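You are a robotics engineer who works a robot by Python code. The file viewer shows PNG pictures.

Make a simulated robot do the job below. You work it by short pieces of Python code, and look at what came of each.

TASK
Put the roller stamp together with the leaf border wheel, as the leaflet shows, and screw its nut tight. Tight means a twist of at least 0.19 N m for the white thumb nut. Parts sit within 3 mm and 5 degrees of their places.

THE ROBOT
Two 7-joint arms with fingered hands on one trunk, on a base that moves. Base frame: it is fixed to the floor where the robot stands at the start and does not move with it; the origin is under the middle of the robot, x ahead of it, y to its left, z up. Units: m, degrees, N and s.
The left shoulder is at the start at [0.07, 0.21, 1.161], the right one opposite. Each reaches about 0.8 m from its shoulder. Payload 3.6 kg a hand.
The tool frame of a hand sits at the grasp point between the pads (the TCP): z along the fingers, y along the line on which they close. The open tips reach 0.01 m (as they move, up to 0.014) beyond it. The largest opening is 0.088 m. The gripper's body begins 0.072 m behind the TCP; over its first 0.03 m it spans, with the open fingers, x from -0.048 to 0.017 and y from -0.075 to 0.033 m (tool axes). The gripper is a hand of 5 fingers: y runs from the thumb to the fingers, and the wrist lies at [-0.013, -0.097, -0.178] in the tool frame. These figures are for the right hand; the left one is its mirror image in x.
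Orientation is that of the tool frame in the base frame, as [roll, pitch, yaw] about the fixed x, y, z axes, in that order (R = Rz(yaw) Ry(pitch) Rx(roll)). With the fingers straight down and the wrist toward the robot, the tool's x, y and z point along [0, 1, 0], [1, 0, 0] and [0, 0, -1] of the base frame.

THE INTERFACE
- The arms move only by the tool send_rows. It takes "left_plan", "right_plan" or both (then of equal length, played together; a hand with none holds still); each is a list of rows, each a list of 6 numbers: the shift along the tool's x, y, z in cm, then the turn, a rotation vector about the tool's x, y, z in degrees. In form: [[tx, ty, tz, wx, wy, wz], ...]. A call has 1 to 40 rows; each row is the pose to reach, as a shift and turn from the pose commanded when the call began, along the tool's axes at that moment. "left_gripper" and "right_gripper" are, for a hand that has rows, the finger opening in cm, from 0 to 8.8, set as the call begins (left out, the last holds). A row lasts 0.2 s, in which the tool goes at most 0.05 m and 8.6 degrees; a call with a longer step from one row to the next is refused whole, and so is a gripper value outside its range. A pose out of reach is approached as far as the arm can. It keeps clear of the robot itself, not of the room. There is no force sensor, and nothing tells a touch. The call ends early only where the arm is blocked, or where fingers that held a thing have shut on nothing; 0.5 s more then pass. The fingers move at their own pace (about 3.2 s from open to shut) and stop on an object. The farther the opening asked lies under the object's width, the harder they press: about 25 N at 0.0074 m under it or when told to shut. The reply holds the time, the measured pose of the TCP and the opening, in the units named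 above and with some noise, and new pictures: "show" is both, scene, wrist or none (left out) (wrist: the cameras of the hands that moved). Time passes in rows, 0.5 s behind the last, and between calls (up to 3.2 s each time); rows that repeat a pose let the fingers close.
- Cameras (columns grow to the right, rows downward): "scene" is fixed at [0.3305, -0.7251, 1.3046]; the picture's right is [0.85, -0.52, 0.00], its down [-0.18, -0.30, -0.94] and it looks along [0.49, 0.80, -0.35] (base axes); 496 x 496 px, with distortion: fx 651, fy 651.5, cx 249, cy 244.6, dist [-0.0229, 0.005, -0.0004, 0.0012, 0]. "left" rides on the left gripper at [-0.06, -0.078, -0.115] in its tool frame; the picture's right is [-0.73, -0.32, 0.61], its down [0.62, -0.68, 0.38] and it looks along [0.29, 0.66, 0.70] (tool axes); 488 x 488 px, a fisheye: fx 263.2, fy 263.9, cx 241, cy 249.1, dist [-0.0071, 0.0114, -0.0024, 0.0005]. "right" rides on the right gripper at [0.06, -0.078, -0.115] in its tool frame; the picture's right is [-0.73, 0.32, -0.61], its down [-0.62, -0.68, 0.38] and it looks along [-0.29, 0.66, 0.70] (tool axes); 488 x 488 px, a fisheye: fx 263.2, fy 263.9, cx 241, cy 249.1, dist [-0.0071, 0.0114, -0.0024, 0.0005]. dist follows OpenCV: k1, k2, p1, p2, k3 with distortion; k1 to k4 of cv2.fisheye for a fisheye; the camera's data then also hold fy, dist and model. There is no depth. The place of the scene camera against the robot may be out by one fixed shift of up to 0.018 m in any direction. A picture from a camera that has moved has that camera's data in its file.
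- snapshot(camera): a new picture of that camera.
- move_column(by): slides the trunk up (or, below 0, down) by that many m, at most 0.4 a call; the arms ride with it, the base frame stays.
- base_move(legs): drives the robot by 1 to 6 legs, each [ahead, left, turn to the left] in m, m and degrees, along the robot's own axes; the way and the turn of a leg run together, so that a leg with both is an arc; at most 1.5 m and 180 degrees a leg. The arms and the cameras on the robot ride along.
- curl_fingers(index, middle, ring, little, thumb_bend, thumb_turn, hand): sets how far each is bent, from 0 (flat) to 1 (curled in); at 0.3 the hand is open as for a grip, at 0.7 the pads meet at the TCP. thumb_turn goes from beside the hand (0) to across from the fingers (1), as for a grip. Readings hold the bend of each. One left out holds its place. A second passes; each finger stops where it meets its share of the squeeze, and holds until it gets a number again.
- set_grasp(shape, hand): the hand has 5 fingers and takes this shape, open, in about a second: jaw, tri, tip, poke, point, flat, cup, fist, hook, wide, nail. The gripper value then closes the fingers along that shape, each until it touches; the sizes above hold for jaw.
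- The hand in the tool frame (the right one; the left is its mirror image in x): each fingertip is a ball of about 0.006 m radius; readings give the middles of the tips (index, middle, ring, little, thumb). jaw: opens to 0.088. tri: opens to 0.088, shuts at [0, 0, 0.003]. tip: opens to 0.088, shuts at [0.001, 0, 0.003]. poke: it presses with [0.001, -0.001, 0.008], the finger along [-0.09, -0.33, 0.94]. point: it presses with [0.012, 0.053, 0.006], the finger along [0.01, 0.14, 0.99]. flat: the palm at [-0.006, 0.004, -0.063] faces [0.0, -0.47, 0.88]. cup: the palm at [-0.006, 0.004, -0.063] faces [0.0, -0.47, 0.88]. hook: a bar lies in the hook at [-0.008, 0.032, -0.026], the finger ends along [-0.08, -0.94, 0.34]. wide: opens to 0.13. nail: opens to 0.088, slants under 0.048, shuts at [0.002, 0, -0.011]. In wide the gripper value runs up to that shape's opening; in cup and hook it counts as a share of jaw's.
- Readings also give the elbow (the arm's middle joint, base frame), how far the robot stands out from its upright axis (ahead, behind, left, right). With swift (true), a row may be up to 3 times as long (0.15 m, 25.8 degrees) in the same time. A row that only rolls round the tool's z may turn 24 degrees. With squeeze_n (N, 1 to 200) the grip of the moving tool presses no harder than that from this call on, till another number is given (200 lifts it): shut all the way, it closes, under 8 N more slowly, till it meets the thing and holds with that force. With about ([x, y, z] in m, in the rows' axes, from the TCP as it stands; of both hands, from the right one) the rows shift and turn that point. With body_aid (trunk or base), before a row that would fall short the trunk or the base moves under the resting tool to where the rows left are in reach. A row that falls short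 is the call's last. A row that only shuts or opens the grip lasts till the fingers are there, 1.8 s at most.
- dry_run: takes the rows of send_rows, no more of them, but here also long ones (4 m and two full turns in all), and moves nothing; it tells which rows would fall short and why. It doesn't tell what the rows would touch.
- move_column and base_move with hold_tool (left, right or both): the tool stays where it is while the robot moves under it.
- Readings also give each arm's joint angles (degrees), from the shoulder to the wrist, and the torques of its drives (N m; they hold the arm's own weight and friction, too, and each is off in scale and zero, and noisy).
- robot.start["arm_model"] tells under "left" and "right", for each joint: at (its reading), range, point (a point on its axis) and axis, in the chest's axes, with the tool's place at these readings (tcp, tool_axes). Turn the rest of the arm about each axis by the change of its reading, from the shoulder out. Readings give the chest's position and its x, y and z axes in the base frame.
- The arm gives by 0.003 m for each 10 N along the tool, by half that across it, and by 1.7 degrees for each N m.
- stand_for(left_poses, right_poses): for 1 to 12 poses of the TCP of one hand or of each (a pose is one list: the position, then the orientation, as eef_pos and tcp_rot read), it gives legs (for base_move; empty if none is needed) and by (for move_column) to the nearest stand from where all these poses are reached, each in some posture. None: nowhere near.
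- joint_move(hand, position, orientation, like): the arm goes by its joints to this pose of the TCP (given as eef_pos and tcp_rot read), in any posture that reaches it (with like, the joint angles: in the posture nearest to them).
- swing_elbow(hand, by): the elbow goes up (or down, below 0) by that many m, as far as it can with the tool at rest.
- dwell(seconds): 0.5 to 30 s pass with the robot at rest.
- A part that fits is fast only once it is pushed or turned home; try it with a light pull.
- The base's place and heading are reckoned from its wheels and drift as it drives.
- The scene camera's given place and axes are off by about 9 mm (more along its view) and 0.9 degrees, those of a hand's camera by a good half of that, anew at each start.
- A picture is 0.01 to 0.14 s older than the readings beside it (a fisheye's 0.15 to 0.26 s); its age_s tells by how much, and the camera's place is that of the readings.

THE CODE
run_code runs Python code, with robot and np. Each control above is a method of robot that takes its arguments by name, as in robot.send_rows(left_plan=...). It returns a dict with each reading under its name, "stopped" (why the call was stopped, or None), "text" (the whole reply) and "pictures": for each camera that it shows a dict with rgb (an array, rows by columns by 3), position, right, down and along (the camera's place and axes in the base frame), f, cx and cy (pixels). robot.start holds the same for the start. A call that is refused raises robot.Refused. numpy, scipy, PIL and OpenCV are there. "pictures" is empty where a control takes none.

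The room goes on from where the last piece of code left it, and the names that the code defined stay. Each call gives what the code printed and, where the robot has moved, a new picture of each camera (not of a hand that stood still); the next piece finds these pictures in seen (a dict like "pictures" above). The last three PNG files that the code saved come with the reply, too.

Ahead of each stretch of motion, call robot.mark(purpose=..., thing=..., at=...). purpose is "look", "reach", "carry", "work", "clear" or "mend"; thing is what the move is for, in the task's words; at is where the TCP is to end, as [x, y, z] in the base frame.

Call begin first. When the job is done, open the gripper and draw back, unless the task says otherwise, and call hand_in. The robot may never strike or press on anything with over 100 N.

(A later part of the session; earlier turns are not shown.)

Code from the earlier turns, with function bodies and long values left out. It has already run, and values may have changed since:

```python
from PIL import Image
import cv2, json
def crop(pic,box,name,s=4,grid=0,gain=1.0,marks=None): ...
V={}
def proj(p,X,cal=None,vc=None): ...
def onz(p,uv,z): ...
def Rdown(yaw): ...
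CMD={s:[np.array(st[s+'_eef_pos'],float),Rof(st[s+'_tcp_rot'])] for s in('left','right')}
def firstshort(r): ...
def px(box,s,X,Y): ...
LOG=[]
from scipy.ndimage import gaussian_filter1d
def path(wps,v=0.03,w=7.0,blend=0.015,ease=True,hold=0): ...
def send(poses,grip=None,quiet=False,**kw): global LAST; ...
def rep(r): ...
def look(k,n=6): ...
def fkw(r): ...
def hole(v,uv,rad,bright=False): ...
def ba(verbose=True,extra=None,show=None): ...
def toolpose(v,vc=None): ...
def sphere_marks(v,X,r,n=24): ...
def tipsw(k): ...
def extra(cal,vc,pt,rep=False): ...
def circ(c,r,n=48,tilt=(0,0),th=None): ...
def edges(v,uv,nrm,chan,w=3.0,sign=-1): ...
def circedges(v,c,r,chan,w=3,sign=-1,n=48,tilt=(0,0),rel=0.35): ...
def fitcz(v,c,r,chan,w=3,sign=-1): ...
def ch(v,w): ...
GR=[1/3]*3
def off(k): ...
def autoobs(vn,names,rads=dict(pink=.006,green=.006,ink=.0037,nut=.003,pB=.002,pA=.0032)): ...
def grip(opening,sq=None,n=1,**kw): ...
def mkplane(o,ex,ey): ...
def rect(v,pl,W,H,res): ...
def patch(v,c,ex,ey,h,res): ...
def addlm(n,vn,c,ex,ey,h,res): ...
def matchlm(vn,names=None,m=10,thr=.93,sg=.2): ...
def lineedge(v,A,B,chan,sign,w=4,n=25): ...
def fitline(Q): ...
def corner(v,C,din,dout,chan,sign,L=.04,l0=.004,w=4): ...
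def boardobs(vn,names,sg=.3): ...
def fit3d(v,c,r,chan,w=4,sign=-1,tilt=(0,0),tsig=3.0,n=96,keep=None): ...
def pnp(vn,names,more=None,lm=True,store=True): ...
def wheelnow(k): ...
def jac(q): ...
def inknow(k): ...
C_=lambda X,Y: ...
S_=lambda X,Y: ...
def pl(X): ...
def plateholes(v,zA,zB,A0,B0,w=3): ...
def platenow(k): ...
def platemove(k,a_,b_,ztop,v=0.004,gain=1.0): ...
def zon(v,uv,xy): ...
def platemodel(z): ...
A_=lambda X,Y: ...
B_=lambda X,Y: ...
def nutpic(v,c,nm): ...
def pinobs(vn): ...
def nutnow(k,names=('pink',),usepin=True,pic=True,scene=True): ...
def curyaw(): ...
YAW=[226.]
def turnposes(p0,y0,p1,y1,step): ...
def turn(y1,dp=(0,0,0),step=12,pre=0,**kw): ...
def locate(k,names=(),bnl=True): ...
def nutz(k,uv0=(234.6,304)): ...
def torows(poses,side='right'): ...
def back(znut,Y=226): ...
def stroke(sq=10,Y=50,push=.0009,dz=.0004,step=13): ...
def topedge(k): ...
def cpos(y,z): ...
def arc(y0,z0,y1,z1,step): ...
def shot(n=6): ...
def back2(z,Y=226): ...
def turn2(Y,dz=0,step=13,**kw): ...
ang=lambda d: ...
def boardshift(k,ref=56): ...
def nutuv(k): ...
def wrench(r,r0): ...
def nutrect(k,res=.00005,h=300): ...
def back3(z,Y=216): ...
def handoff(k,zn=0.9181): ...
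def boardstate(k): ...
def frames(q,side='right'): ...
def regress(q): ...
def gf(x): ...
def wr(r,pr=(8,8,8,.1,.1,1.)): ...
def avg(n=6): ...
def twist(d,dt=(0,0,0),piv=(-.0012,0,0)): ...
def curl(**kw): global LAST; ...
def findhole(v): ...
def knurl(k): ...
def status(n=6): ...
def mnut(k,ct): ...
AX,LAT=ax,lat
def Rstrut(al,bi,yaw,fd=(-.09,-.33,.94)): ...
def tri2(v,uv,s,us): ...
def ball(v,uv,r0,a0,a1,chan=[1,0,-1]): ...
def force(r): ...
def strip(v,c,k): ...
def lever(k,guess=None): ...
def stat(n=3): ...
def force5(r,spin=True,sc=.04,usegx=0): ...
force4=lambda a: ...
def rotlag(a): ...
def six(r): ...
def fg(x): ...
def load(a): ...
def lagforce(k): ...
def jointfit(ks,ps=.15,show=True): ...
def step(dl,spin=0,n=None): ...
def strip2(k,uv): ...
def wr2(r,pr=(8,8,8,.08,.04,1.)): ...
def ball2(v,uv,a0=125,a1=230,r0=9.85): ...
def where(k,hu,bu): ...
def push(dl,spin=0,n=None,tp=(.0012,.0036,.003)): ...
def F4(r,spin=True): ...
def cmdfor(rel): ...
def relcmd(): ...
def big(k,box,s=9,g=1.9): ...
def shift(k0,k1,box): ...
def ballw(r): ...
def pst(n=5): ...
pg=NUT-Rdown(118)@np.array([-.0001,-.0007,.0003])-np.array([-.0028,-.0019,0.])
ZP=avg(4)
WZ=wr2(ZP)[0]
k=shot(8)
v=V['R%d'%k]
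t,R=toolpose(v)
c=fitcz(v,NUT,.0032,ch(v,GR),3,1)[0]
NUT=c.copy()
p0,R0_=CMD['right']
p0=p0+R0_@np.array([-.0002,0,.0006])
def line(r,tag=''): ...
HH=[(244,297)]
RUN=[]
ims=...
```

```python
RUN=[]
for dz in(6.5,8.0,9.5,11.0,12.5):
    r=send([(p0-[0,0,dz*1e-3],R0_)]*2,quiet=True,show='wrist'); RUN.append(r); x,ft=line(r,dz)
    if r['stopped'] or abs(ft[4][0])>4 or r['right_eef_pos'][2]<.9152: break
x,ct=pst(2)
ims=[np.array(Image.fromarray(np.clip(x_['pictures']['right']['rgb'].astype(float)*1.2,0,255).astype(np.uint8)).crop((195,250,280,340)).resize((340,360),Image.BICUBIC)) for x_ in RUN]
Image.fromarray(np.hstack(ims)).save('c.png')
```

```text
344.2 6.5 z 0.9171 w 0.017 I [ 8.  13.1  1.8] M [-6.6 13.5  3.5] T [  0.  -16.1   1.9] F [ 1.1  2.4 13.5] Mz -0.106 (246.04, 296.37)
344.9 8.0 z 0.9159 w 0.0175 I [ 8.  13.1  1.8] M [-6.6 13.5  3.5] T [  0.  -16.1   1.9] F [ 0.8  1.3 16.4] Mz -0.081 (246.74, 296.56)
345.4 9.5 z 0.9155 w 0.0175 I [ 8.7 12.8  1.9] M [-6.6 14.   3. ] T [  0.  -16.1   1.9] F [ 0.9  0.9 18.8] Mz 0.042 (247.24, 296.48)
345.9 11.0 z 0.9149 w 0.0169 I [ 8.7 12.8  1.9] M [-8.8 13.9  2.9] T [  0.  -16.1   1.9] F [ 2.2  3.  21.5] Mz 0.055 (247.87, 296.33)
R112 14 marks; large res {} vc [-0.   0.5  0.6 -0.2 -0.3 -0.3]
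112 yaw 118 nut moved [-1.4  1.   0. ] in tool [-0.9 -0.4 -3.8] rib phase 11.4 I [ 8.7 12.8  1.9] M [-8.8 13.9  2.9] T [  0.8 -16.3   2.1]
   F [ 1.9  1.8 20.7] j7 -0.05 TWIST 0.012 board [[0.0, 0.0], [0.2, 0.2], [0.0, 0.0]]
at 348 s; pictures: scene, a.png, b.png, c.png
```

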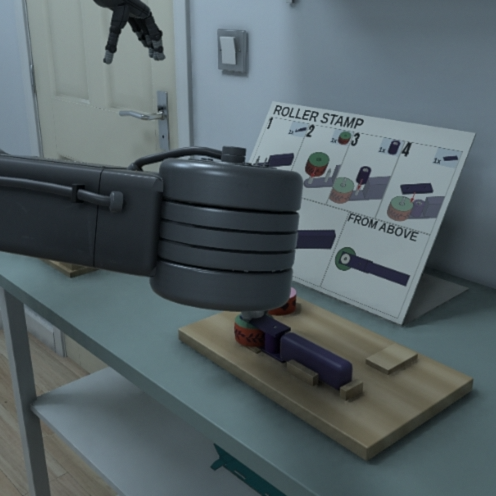

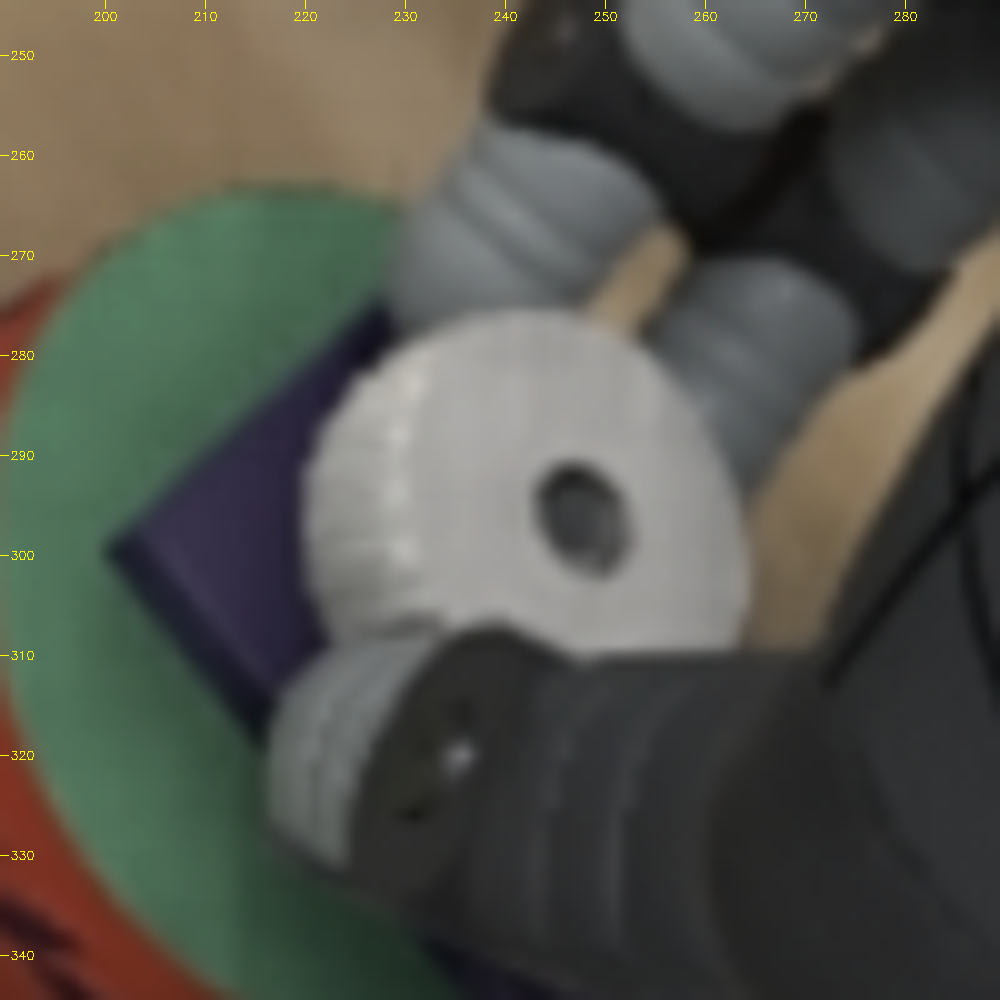

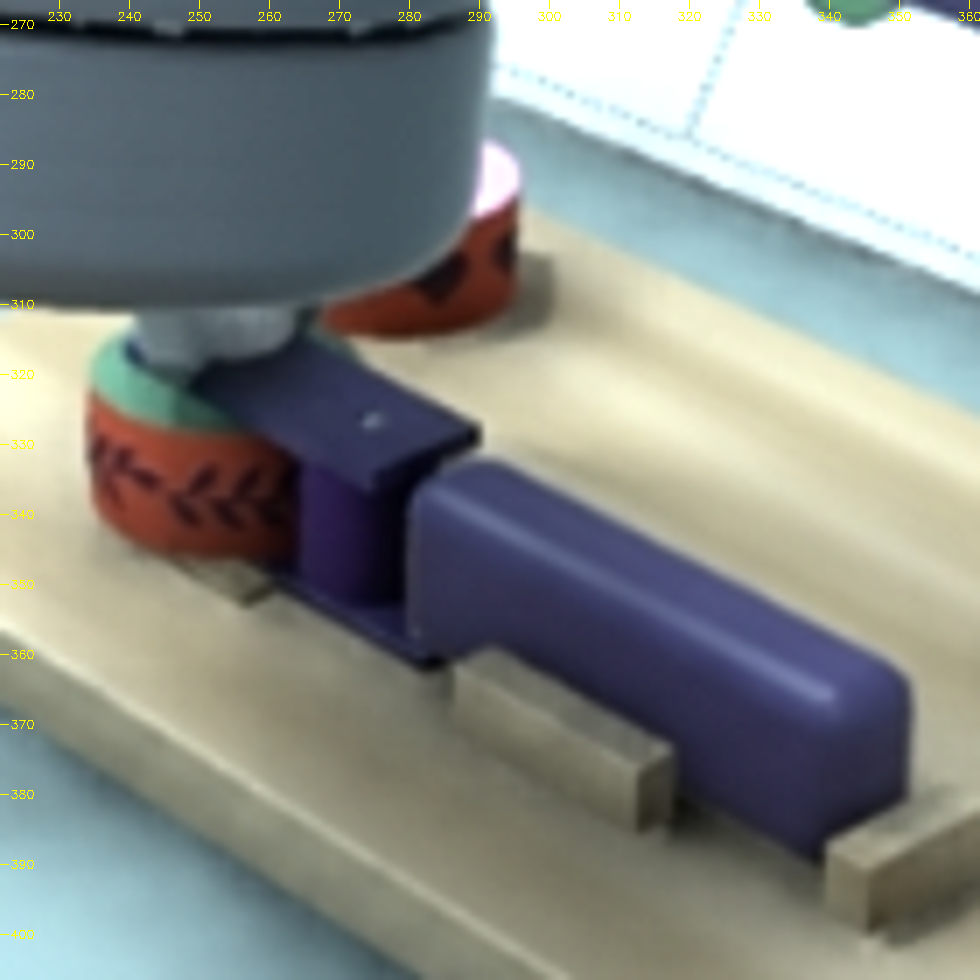

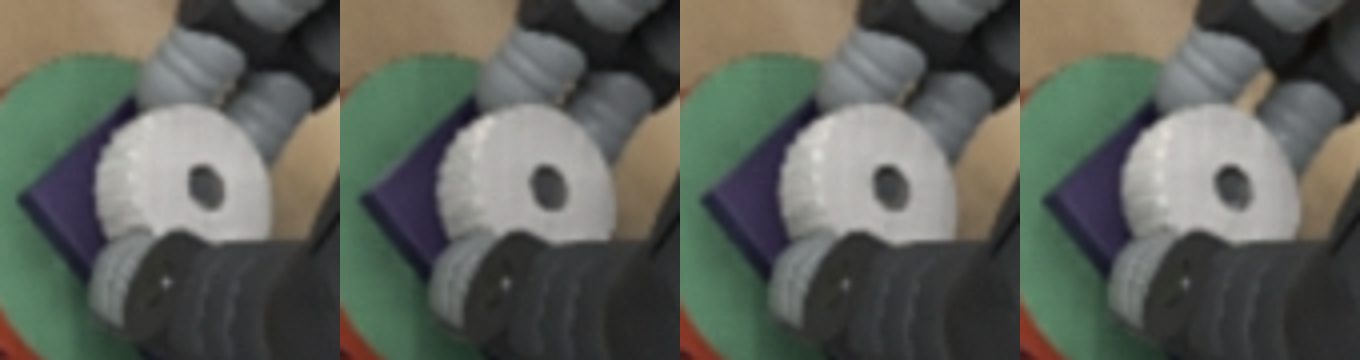

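```python
RUN=[]
for dz in(8.5,6.0,4.2):
    r=send([(p0-[0,0,dz*1e-3],R0_)]*2,quiet=True,show='wrist'); RUN.append(r); x,ft=line(r,dz)
    if r['stopped'] or abs(ft[4][0])>4 or x[2]<7: break
x,ct=pst(2)
```

```text
351.5 8.5 z 0.9151 w 0.0169 I [ 8.7 12.8  1.9] M [-8.8 13.9  2.9] T [  1.6 -16.5   2.2] F [ 1.5 -1.2 13.3] Mz -0.063 (247.58, 296.28)
351.9 6.0 z 0.9153 w 0.0169 I [ 8.5 13.2  2.2] M [-9.9 12.3  2.8] T [  1.6 -16.5   2.2] F [ 0.4 -2.9  9.7] Mz 0.004 (247.27, 296.18)
352.4 4.2 z 0.9157 w 0.0168 I [ 8.  12.5  3.2] M [-9.9 12.3  2.8] T [  1.6 -16.5   2.2] F [ 0.1 -3.5  4.6] Mz -0.045 (246.98, 295.98)
R113 14 marks; large res {} vc [ 0.9 -0.3  0.8  0.2 -0.3 -0. ]
113 yaw 118 nut moved [-1.4  0.2  0. ] in tool [-0.4 -0.3 -3.1] rib phase 11.7 I [ 8.  12.5  3.2] M [-9.9 12.3  2.8] T [  1.6 -16.5   2.2]
   F [ 0.2 -2.5  5.6] j7 -0.06 TWIST -0.035 board [[0.0, 0.0], [0.0, 0.0], [0.0, 0.0]]
at 353 s; pictures: scene, a.png, b.png
```

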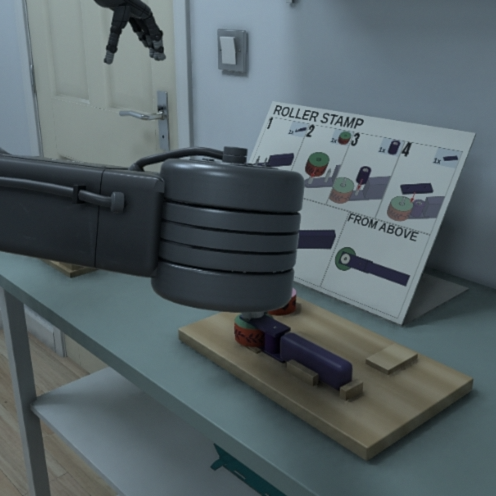

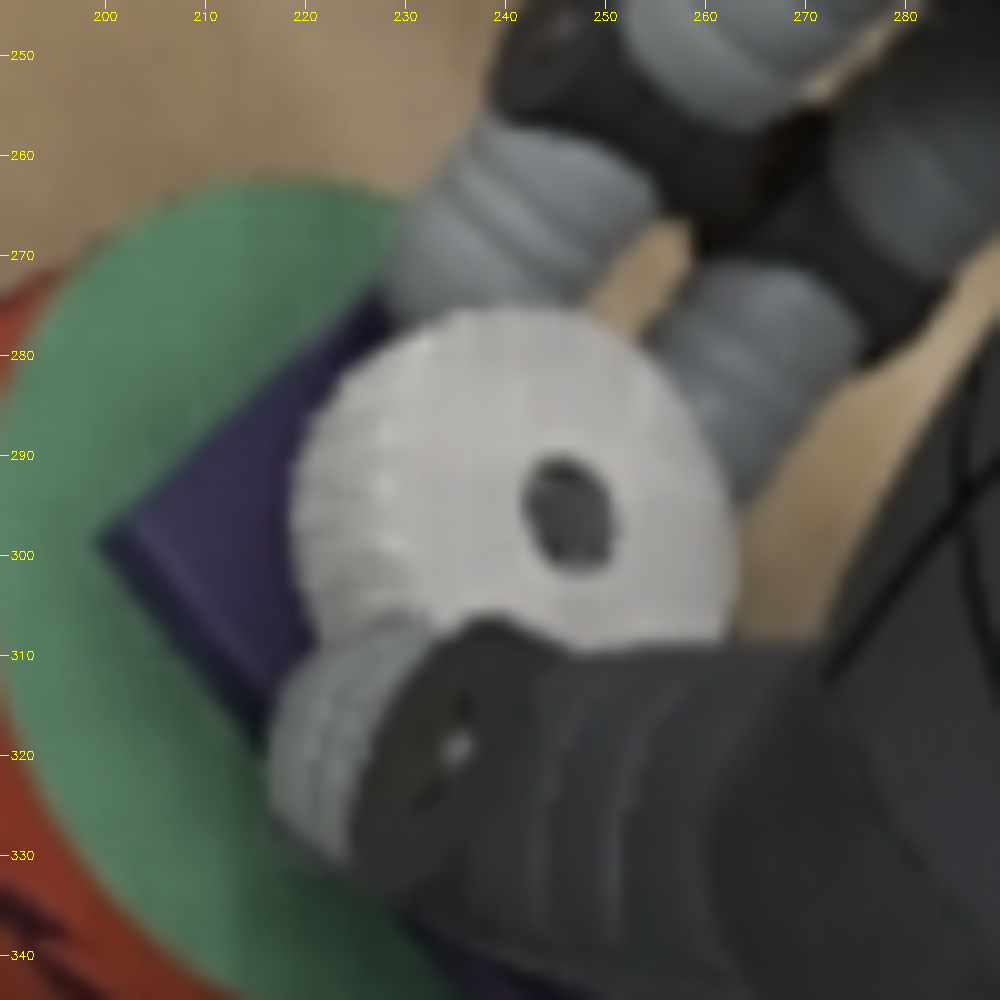

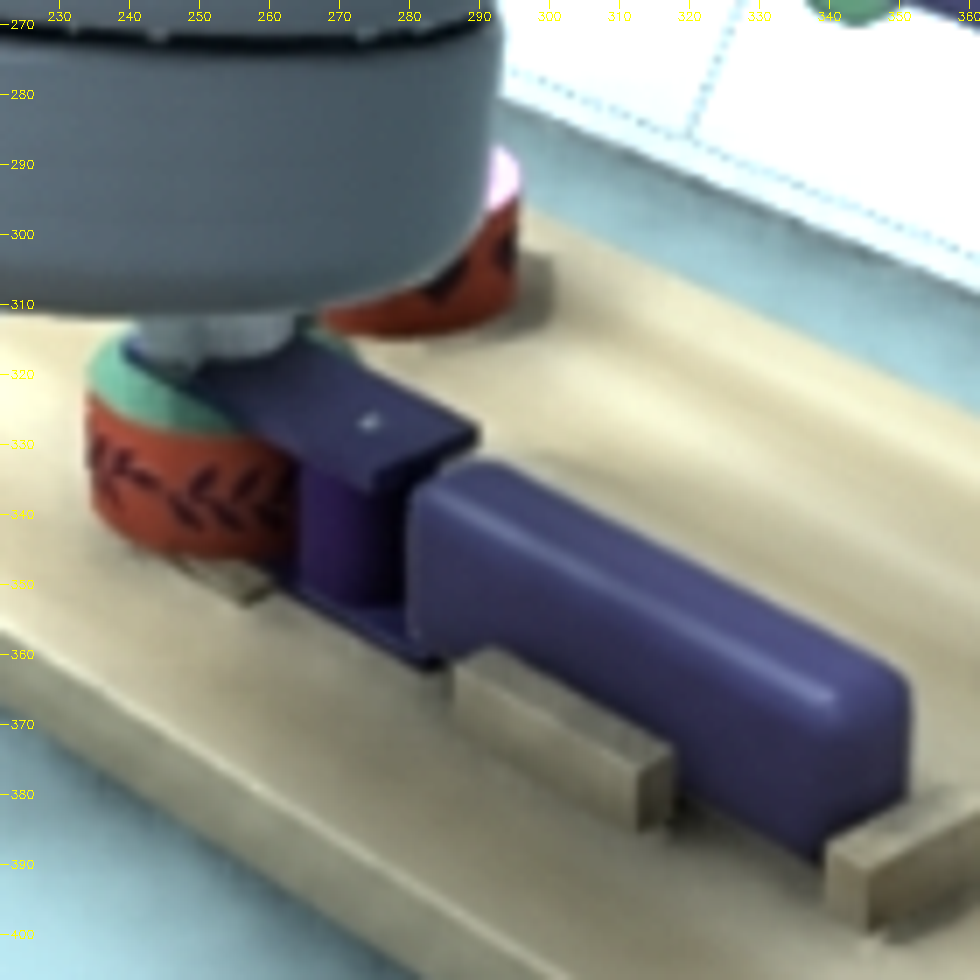

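```python
def tw(d,dt=(0,0,0),piv=(-.0004,-.0003,0),n=2):
    p0,R0_=CMD['right']; pv=p0+R0_@np.array(piv); ps=[]
    for i in range(1,n+1):
        Rn=Rdown(YAW[0]-d*i/n); ps.append((pv-Rn@np.array(piv)+Rn@np.array(dt)*i/n,Rn))
    YAW[0]-=d; return send(ps,quiet=True,show='wrist')
RUN=[]; dt=(0,.0005,-.0018); good=0
for i in range(7):
    r=tw(5.5,dt); RUN.append(r); x,ft=line(r,YAW[0]); dt=(0,np.clip(-x[1]*.0002,-.0005,.0005),0)
    good=good+1 if x[5]>.24 else 0
    if r['stopped'] or ft[4][0]>4.5 or ft[4][0]<-7 or HH[0][0]>251.5 or good>=2: break
ims=[np.array(Image.fromarray(np.clip(x_['pictures']['right']['rgb'].astype(float)*1.2,0,255).astype(np.uint8)).crop((195,250,280,340)).resize((340,360),Image.BICUBIC)) for x_ in RUN]
while len(ims)%4: ims.append(ims[0]*0)
Image.fromarray(np.vstack([np.hstack(ims[i:i+4]) for i in range(0,len(ims),4)])).save('c.png')
for i in range(3):
    LAST=robot.dwell(seconds=.5); x,ft=line(LAST,'rest')
    if ft[4][0]>7 or ft[4][0]<-9: r=grip(3.2); break
x,ct=pst(2)
```

```text
353.9 112.5 z 0.9165 w 0.0161 I [ 8.  12.5  3.2] M [-9.9 12.3  2.8] T [ -0.6 -16.2   2.4] F [-0.6  0.8  1.7] Mz 0.101 (245.8, 296.01)
354.7 107.0 z 0.9168 w 0.0158 I [ 8.  12.1  3.1] M [-9.3 13.8  2.8] T [ -1.5 -16.5   2.2] F [-0.5  0.   1.7] Mz 0.141 (247.12, 296.73)
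355.7 101.5 z 0.9157 w 0.0151 I [ 7.4 11.2  2.7] M [-7.1 13.8  2.7] T [ -1.7 -15.3   2.5] F [ 1.2 -0.8  2.3] Mz 0.149 (245.53, 296.12)
356.7 96.0 z 0.9156 w 0.0154 I [ 8.6 12.2  3.4] M [-7.2 13.7  2.7] T [ -1.7 -15.3   2.5] F [-1.4 -0.8  1.9] Mz 0.327 (245.26, 296.33)
357.6 90.5 z 0.9157 w 0.0155 I [ 8.5 13.9  2.8] M [-6.8 11.5  1.2] T [  1.6 -15.5   2. ] F [5.2 0.  3. ] Mz 0.14 (241.3, 291.27)
358.4 85.0 z 0.9164 w 0.016 I [ 7.2 15.5  2.8] M [-7.8  9.9  2.4] T [  0.6 -15.    1.9] F [ 3.7 -0.6  3.5] Mz 0.281 (241.26, 291.15)
359.3 79.5 z 0.9166 w 0.0157 I [ 7.2 15.5  2.8] M [-8.7 11.   1.9] T [ -1.8 -15.5   2.6] F [3.9 0.4 3.4] Mz 0.301 (241.57, 291.63)
359.8 rest z 0.9166 w 0.0157 I [ 7.2 15.5  2.8] M [-8.7 11.   1.9] T [ -1.8 -15.5   2.6] F [4.2 0.6 3.2] Mz 0.242 
360.3 rest z 0.9166 w 0.0157 I [ 7.2 15.5  2.8] M [-8.7 11.   1.9] T [ -1.8 -15.5   2.6] F [4.1 0.6 3. ] Mz 0.28 
360.8 rest z 0.9166 w 0.0152 I [ 7.2 15.5  2.8] M [-7.1 10.   2.5] T [  0.1 -15.6   1.7] F [4.6 0.3 3.5] Mz 0.224 
R114 8 marks; large res {} vc [-0.5 -1.1  0.4  0.2  0.2 -0.4]
114 yaw 79.5 nut moved [-2.9  1.6  0. ] in tool [ 3.8  0.2 -2.5] rib phase 7.8 I [ 7.2 15.5  2.8] M [-7.1 10.   2.5] T [  0.1 -15.6   1.7]
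   F [4.7 0.2 3.2] j7 0.2 TWIST 0.241 board [[0.0, 0.0], [0.0, 0.0], [0.0, 0.0]]
at 361 s; pictures: scene, right, c.png, a.png, b.png
```

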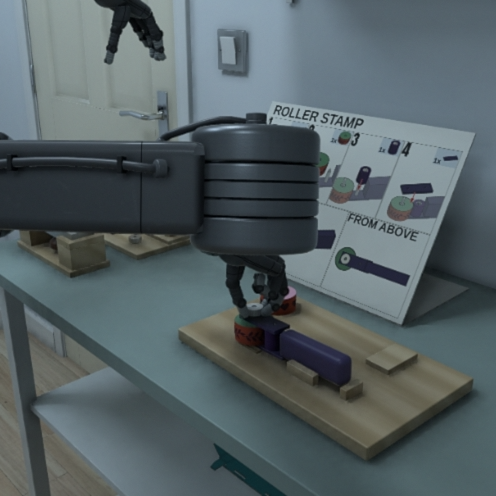

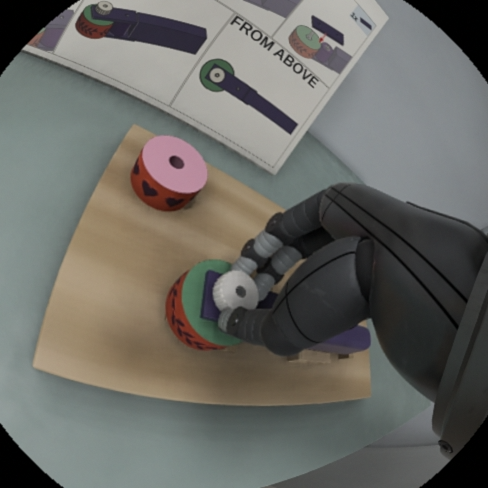

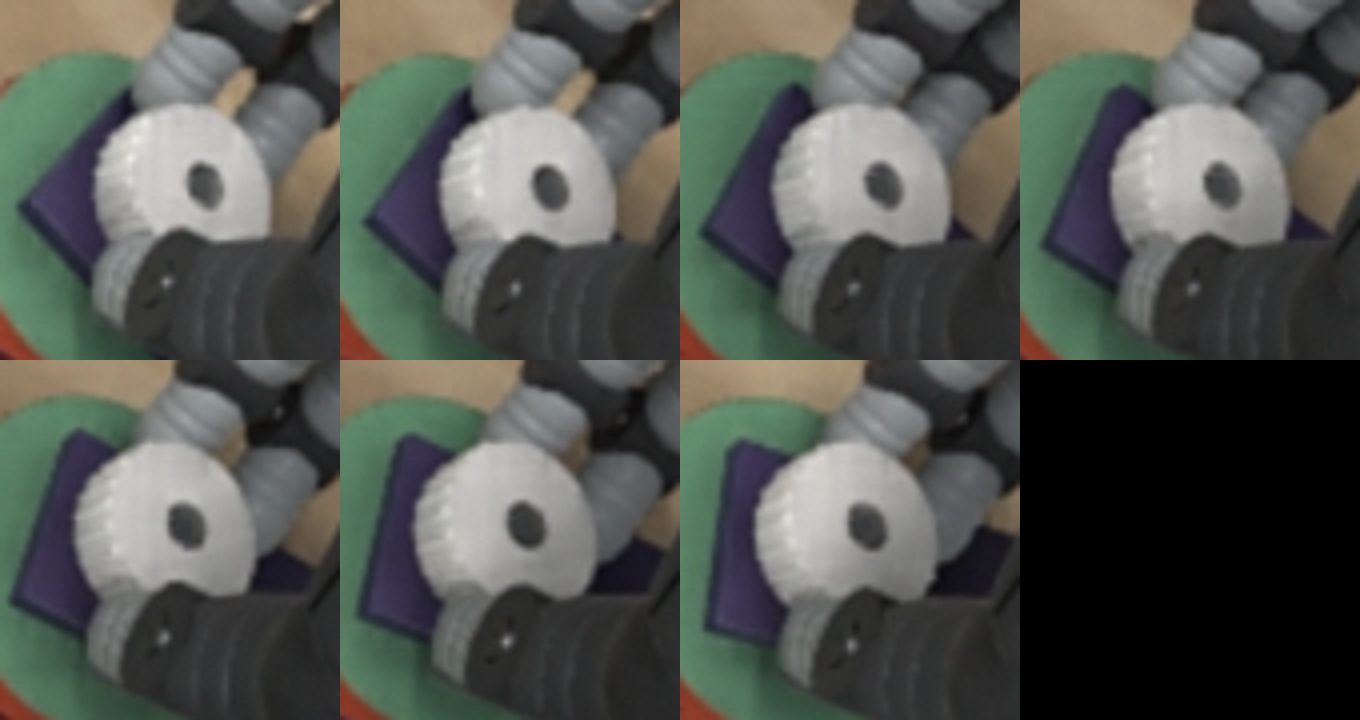

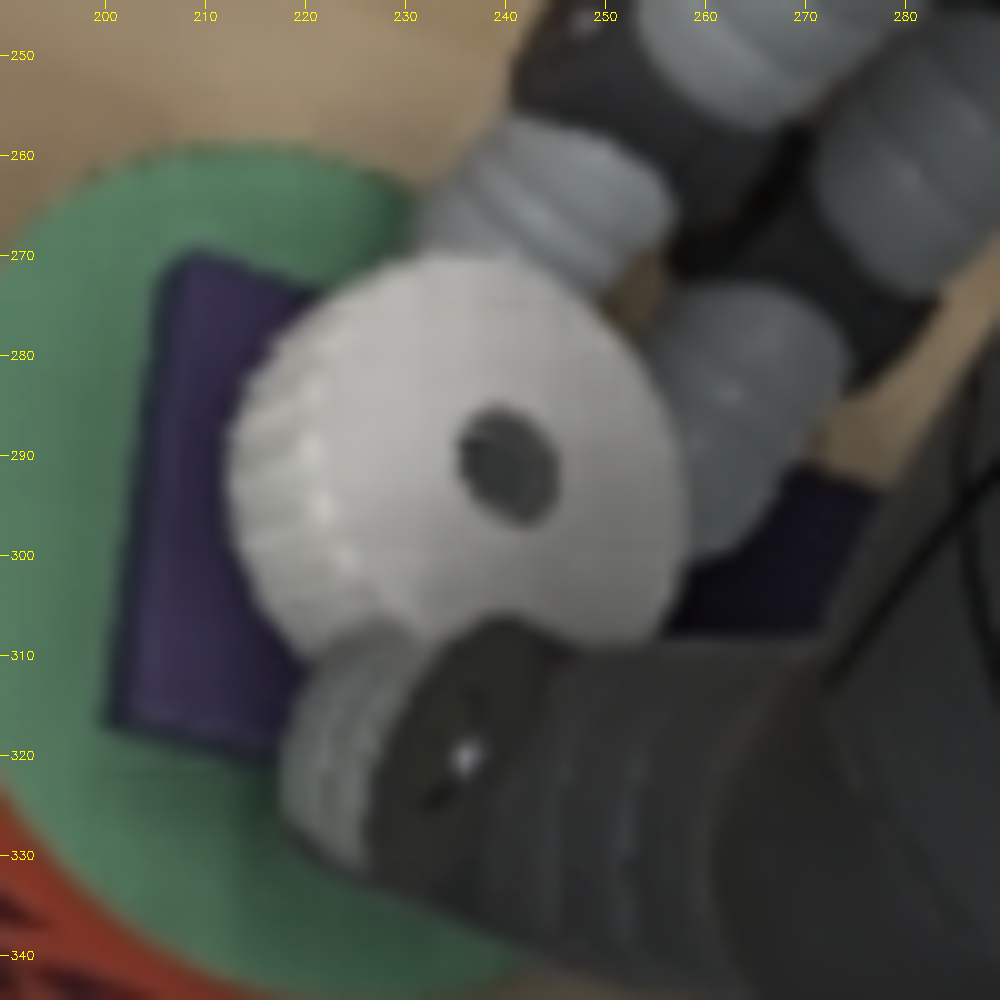

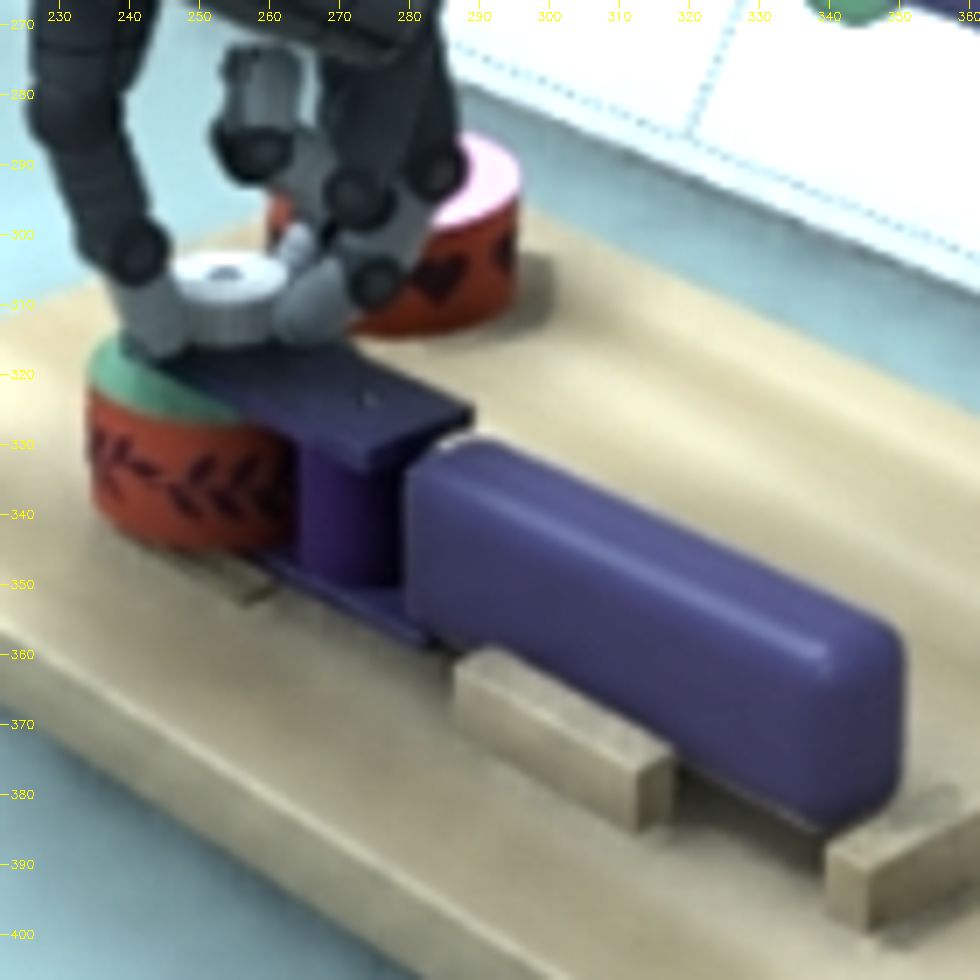

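```python
v0=V['R113']; t0,Rt0=toolpose(v0); ims=[]
def handphase(rgb,uv):
    v=dict(v0); v['rgb']=rgb
    c=fitcz(v,onz(v,uv,NUT[2]),.0032,ch(v,GR),3,1)[0]
    th=np.radians(118+np.arange(-50,110,.15)); rows=[]; g=rgb.astype(np.float32).mean(2)
    for rr,dz_ in [(r_,0) for r_ in np.arange(.010,.0121,.0002)]+[(.0121,d) for d in np.arange(0,.010,.0002)]:
        u=proj(v,circ(c-[0,0,dz_],rr,th=th)).astype(np.float32); rows.append(cv2.remap(g,u[None,:,0],u[None,:,1],cv2.INTER_CUBIC)[0])
    I=np.array(rows); H=I/gaussian_filter1d(I,50,axis=1)-1; sl=slice(270,700); z2=(H[8:12,sl].mean(0)*np.hanning(430)*np.exp(-24j*th[sl])).sum()
    ims.append(np.clip(128+H*1200,0,255).astype(np.uint8)); return -np.degrees(np.angle(z2))/24-118,abs(z2)
for yaw,rgb,uv in [(118,v0['rgb'],(247,296))]+[(r['right_tcp_rot'][2],r['pictures']['right']['rgb'],u) for r,u in zip(RUN,[(245.8,296),(247.1,296.7),(245.5,296.1),(245.3,296.3),(241.3,291.3),(241.3,291.2),(241.6,291.6)])]+[(79.5,V['R114']['rgb'],(240.3,291.3))]:
    p_,a_=handphase(rgb,uv); print(yaw,'world rib phase',round((p_+yaw)%15,1),round(a_,1))
for r in RUN: print(r['right_tcp_rot'][2],r['right_joint torques'],r['right_joint angles'][5])
Image.fromarray(np.vstack(ims)).save('c.png')
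```

```text
118 world rib phase 11.7 3.4
112.6 world rib phase 11.0 3.4
107.4 world rib phase 10.9 3.1
101.7 world rib phase 10.2 3.5
96.3 world rib phase 10.0 4.6
90.8 world rib phase 7.7 2.8
85.4 world rib phase 9.1 1.9
80.0 world rib phase 7.2 1.8
79.5 world rib phase 7.0 2.3
112.6 [7.88, -0.56, 5.77, 0.21, -0.46, 0.08, 0.03] -56.3
107.4 [7.85, -0.32, 5.48, 0.62, -0.42, -0.04, 0.05] -60.4
101.7 [8.17, -1.23, 5.1, 1.27, -0.08, 0.23, 0.08] -64.2
96.3 [8.61, 0.11, 4.98, 0.16, -0.13, -0.5, 0.12] -69.1
90.8 [8.2, -2.35, 5.78, 1.5, -0.05, 1.12, 0.15] -73.5
85.4 [9.1, -1.9, 5.17, 1.14, 0.02, 0.67, 0.19] -77.4
80.0 [9.71, -2.27, 5.45, 0.53, -0.31, 0.63, 0.21] -79.7
at 361 s; pictures: c.png
```

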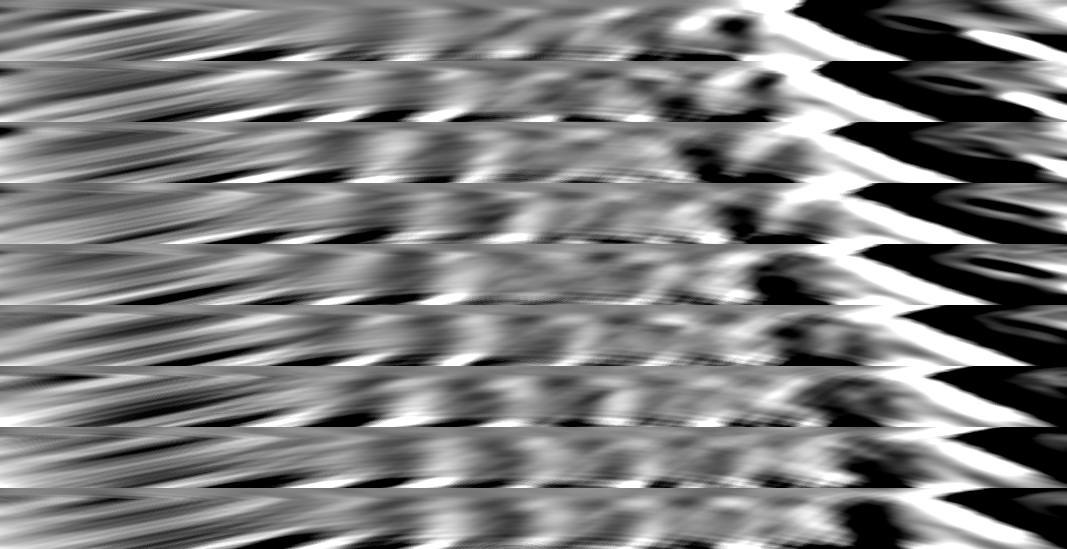

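```python
p0,R0_=CMD['right']; p1=p0+AX*.0032-LAT*.0008
robot.mark(purpose="clear",thing="white thumb nut",at=[float(x) for x in p1+[0,0,.04]])
r=send([(p0+(p1-p0)*u,R0_) for u in(.35,.7,1)],quiet=True,show='both'); line(r); S_=r['pictures']['scene']
r=grip(4.0,n=1)
if not r['stopped']:
    YAW[0]=90; r=send(path([(p1+[0,0,.02],R0_),(p1+[0,0,.04],Rdown(90))],v=.008,blend=.004))
k=shot(10); v=V['R%d'%k]; s=V['S%d'%k]; print(k)
crop(S_,(222,267,362,407),'c.png',6,10,2.0); crop(v,(110,200,330,440),'a.png',5,10,1.2); crop(s,(180,240,400,440),'b.png',5,10,1.9)
```

```text
362.5  z 0.9164 w 0.0138 I [ 8.9 15.9  2.9] M [-7.3  7.2  1.6] T [  3.3 -14.6   2.2] F [3.8 0.7 3.6] Mz 0.219 (237.75, 286.92)
t 364.4 pos [0.7298, -0.0621, 0.9151] rot [-179.7, 0.1, 79.5] err mm [-5.3 -0.1 -0.8] w 0.0407
  tips [[7.3, 25.9, 4.0], [-7.2, 25.8, 2.7], [-21.0, -5.7, -47.0], [-30.5, -7.0, -53.2], [-0.5, -27.1, 1.9]] 
  q [102.9, 58.7, -118.8, 129.5, 45.8, -77.4, 102.9] tau [10.09, -1.22, 5.56, 0.4, -0.65, -0.1, 0.0] chest [0.2286, 0.0689, 1.16]
t 366.3 pos [0.7303, -0.0629, 0.9549] rot [-180.0, 0.3, 90.0] err mm [-4.8 -0.9 -1. ] w 0.0407
  tips [[7.3, 25.9, 4.0], [-7.2, 25.8, 2.7], [-21.0, -5.7, -47.0], [-29.8, -6.1, -52.5], [-0.5, -27.1, 1.9]] 
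  q [111.0, 63.0, -119.7, 131.3, 51.5, -71.7, 89.1] tau [9.88, -2.06, 6.13, -0.3, -0.52, 0.14, -0.04] chest [0.2277, 0.0686, 1.1607]
115
at 366 s; pictures: scene, right, c.png, a.png, b.png
```

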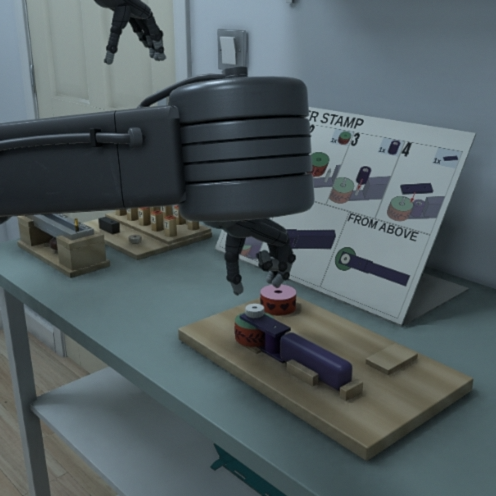

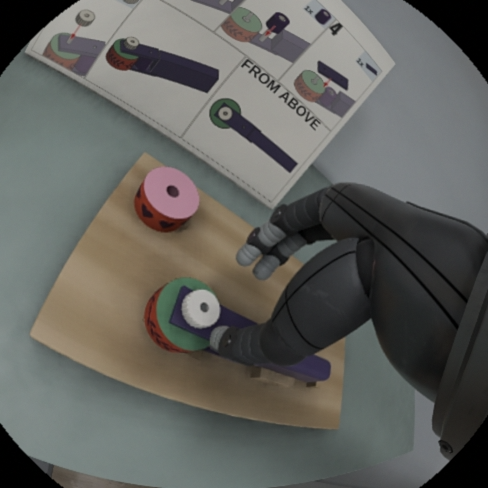

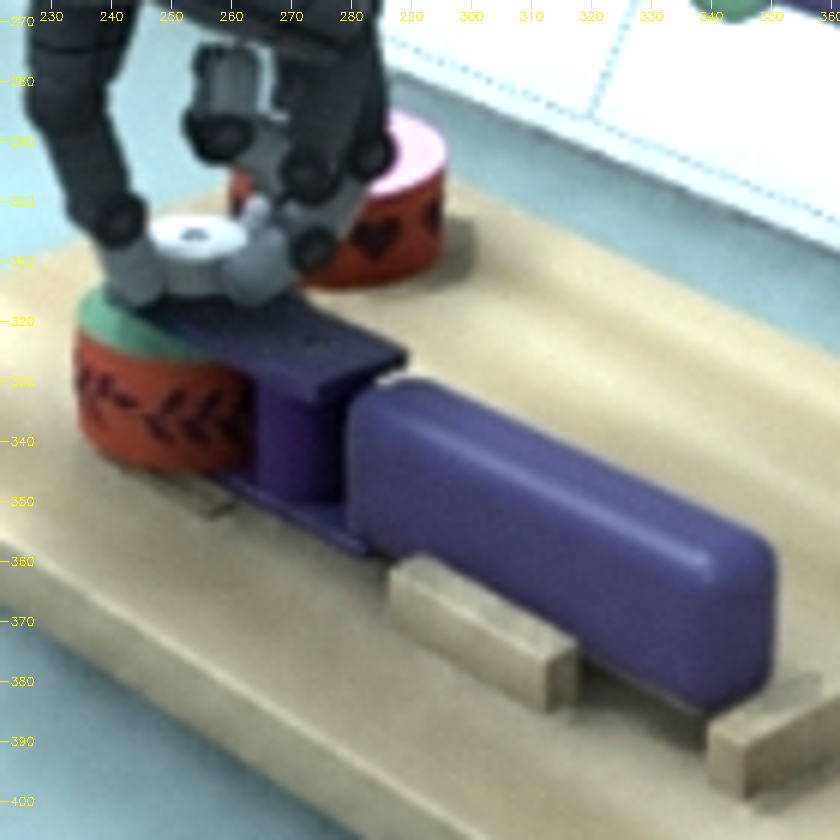

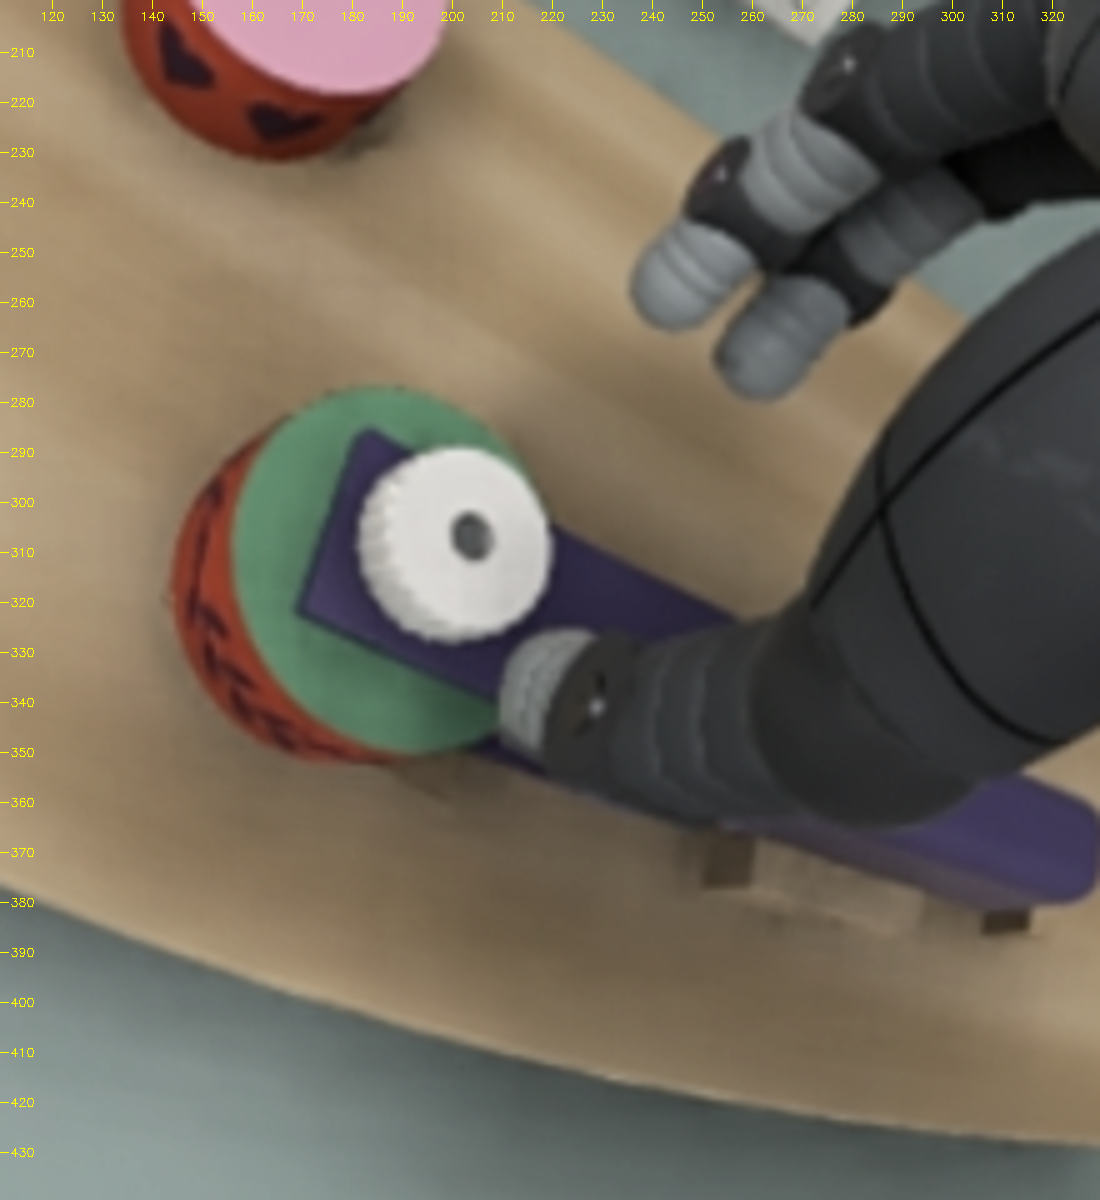

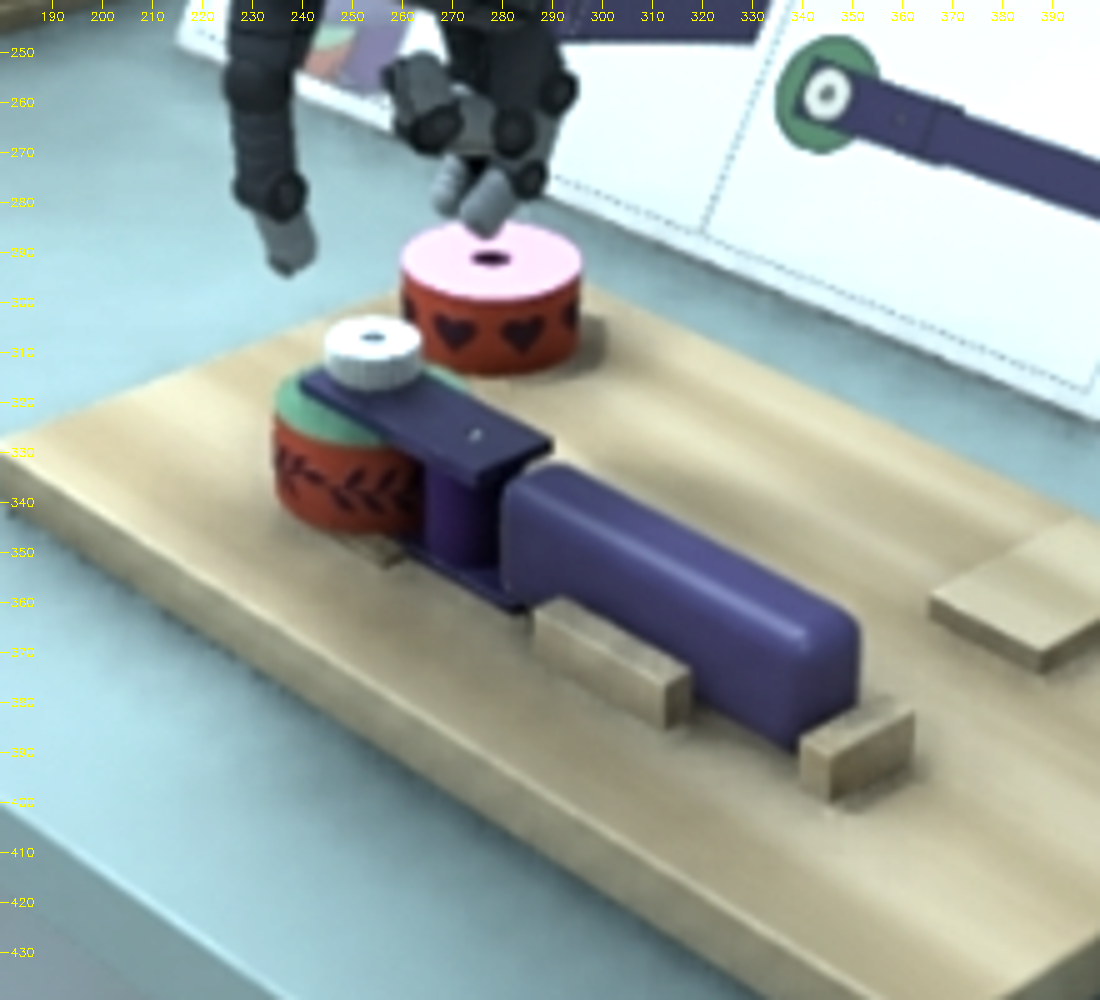

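```python
import inspect
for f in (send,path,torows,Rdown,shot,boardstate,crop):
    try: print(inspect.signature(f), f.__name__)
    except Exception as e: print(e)
ps=path([(np.array([0.68,-0.08,1.07]),Rdown(102))],v=.025)
print(len(ps))
rows=torows(ps)
print(np.round(rows,2))
r=robot.dry_run(right_plan=rows)
print(r['text'])
```

```text
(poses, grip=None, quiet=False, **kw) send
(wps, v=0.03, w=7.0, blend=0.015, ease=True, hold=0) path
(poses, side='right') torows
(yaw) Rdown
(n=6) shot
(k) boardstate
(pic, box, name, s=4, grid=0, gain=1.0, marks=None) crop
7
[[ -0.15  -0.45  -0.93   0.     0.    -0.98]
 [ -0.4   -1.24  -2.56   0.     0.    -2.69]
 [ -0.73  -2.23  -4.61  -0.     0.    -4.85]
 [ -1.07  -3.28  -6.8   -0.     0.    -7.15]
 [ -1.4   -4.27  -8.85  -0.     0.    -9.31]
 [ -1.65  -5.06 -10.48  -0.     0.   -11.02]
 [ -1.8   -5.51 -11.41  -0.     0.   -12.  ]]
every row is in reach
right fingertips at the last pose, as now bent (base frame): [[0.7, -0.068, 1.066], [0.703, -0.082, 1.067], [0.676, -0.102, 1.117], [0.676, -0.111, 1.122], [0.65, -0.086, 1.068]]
at 366 s; pictures: scene
```

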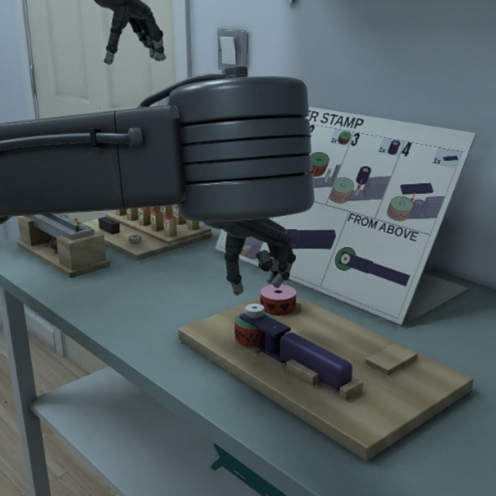

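```python
robot.mark(purpose="clear",thing="white thumb nut",at=[0.68,-0.08,1.07])
r=send(ps,grip=8.8)
k=shot(8)
print(k)
try: boardstate(k)
except Exception as e: print('bs',e)
crop(V['S%d'%k],(170,260,400,430),'a.png',5,0,1.5)
crop(V['S%d'%k],(200,90,490,340),'b.png',4,0,1.2)
```

```text
t 368.3 pos [0.6753, -0.0805, 1.0706] rot [-179.9, 0.2, 101.9] err mm [-4.7 -0.5  0.6] w 0.0821
  tips [[6.6, 48.8, 1.8], [-7.0, 50.0, 3.4], [-21.0, -5.7, -47.0], [-29.8, -6.1, -52.5], [0.4, -49.8, 1.2]] 
  q [128.4, 75.5, -109.8, 140.0, 75.8, -78.3, 66.0] tau [7.2, -4.6, 5.41, -1.25, -0.54, 0.22, 0.03] chest [0.2273, 0.0684, 1.1608]
116
board centre moved [ 21.2 -12.1   0. ] corners {'bNR': [12.8, -9.6], 'bFR': [14.6, -17.8], 'bNL': [27.7, -6.3]} turn -2.59
at 369 s; pictures: scene, right, a.png, b.png
```

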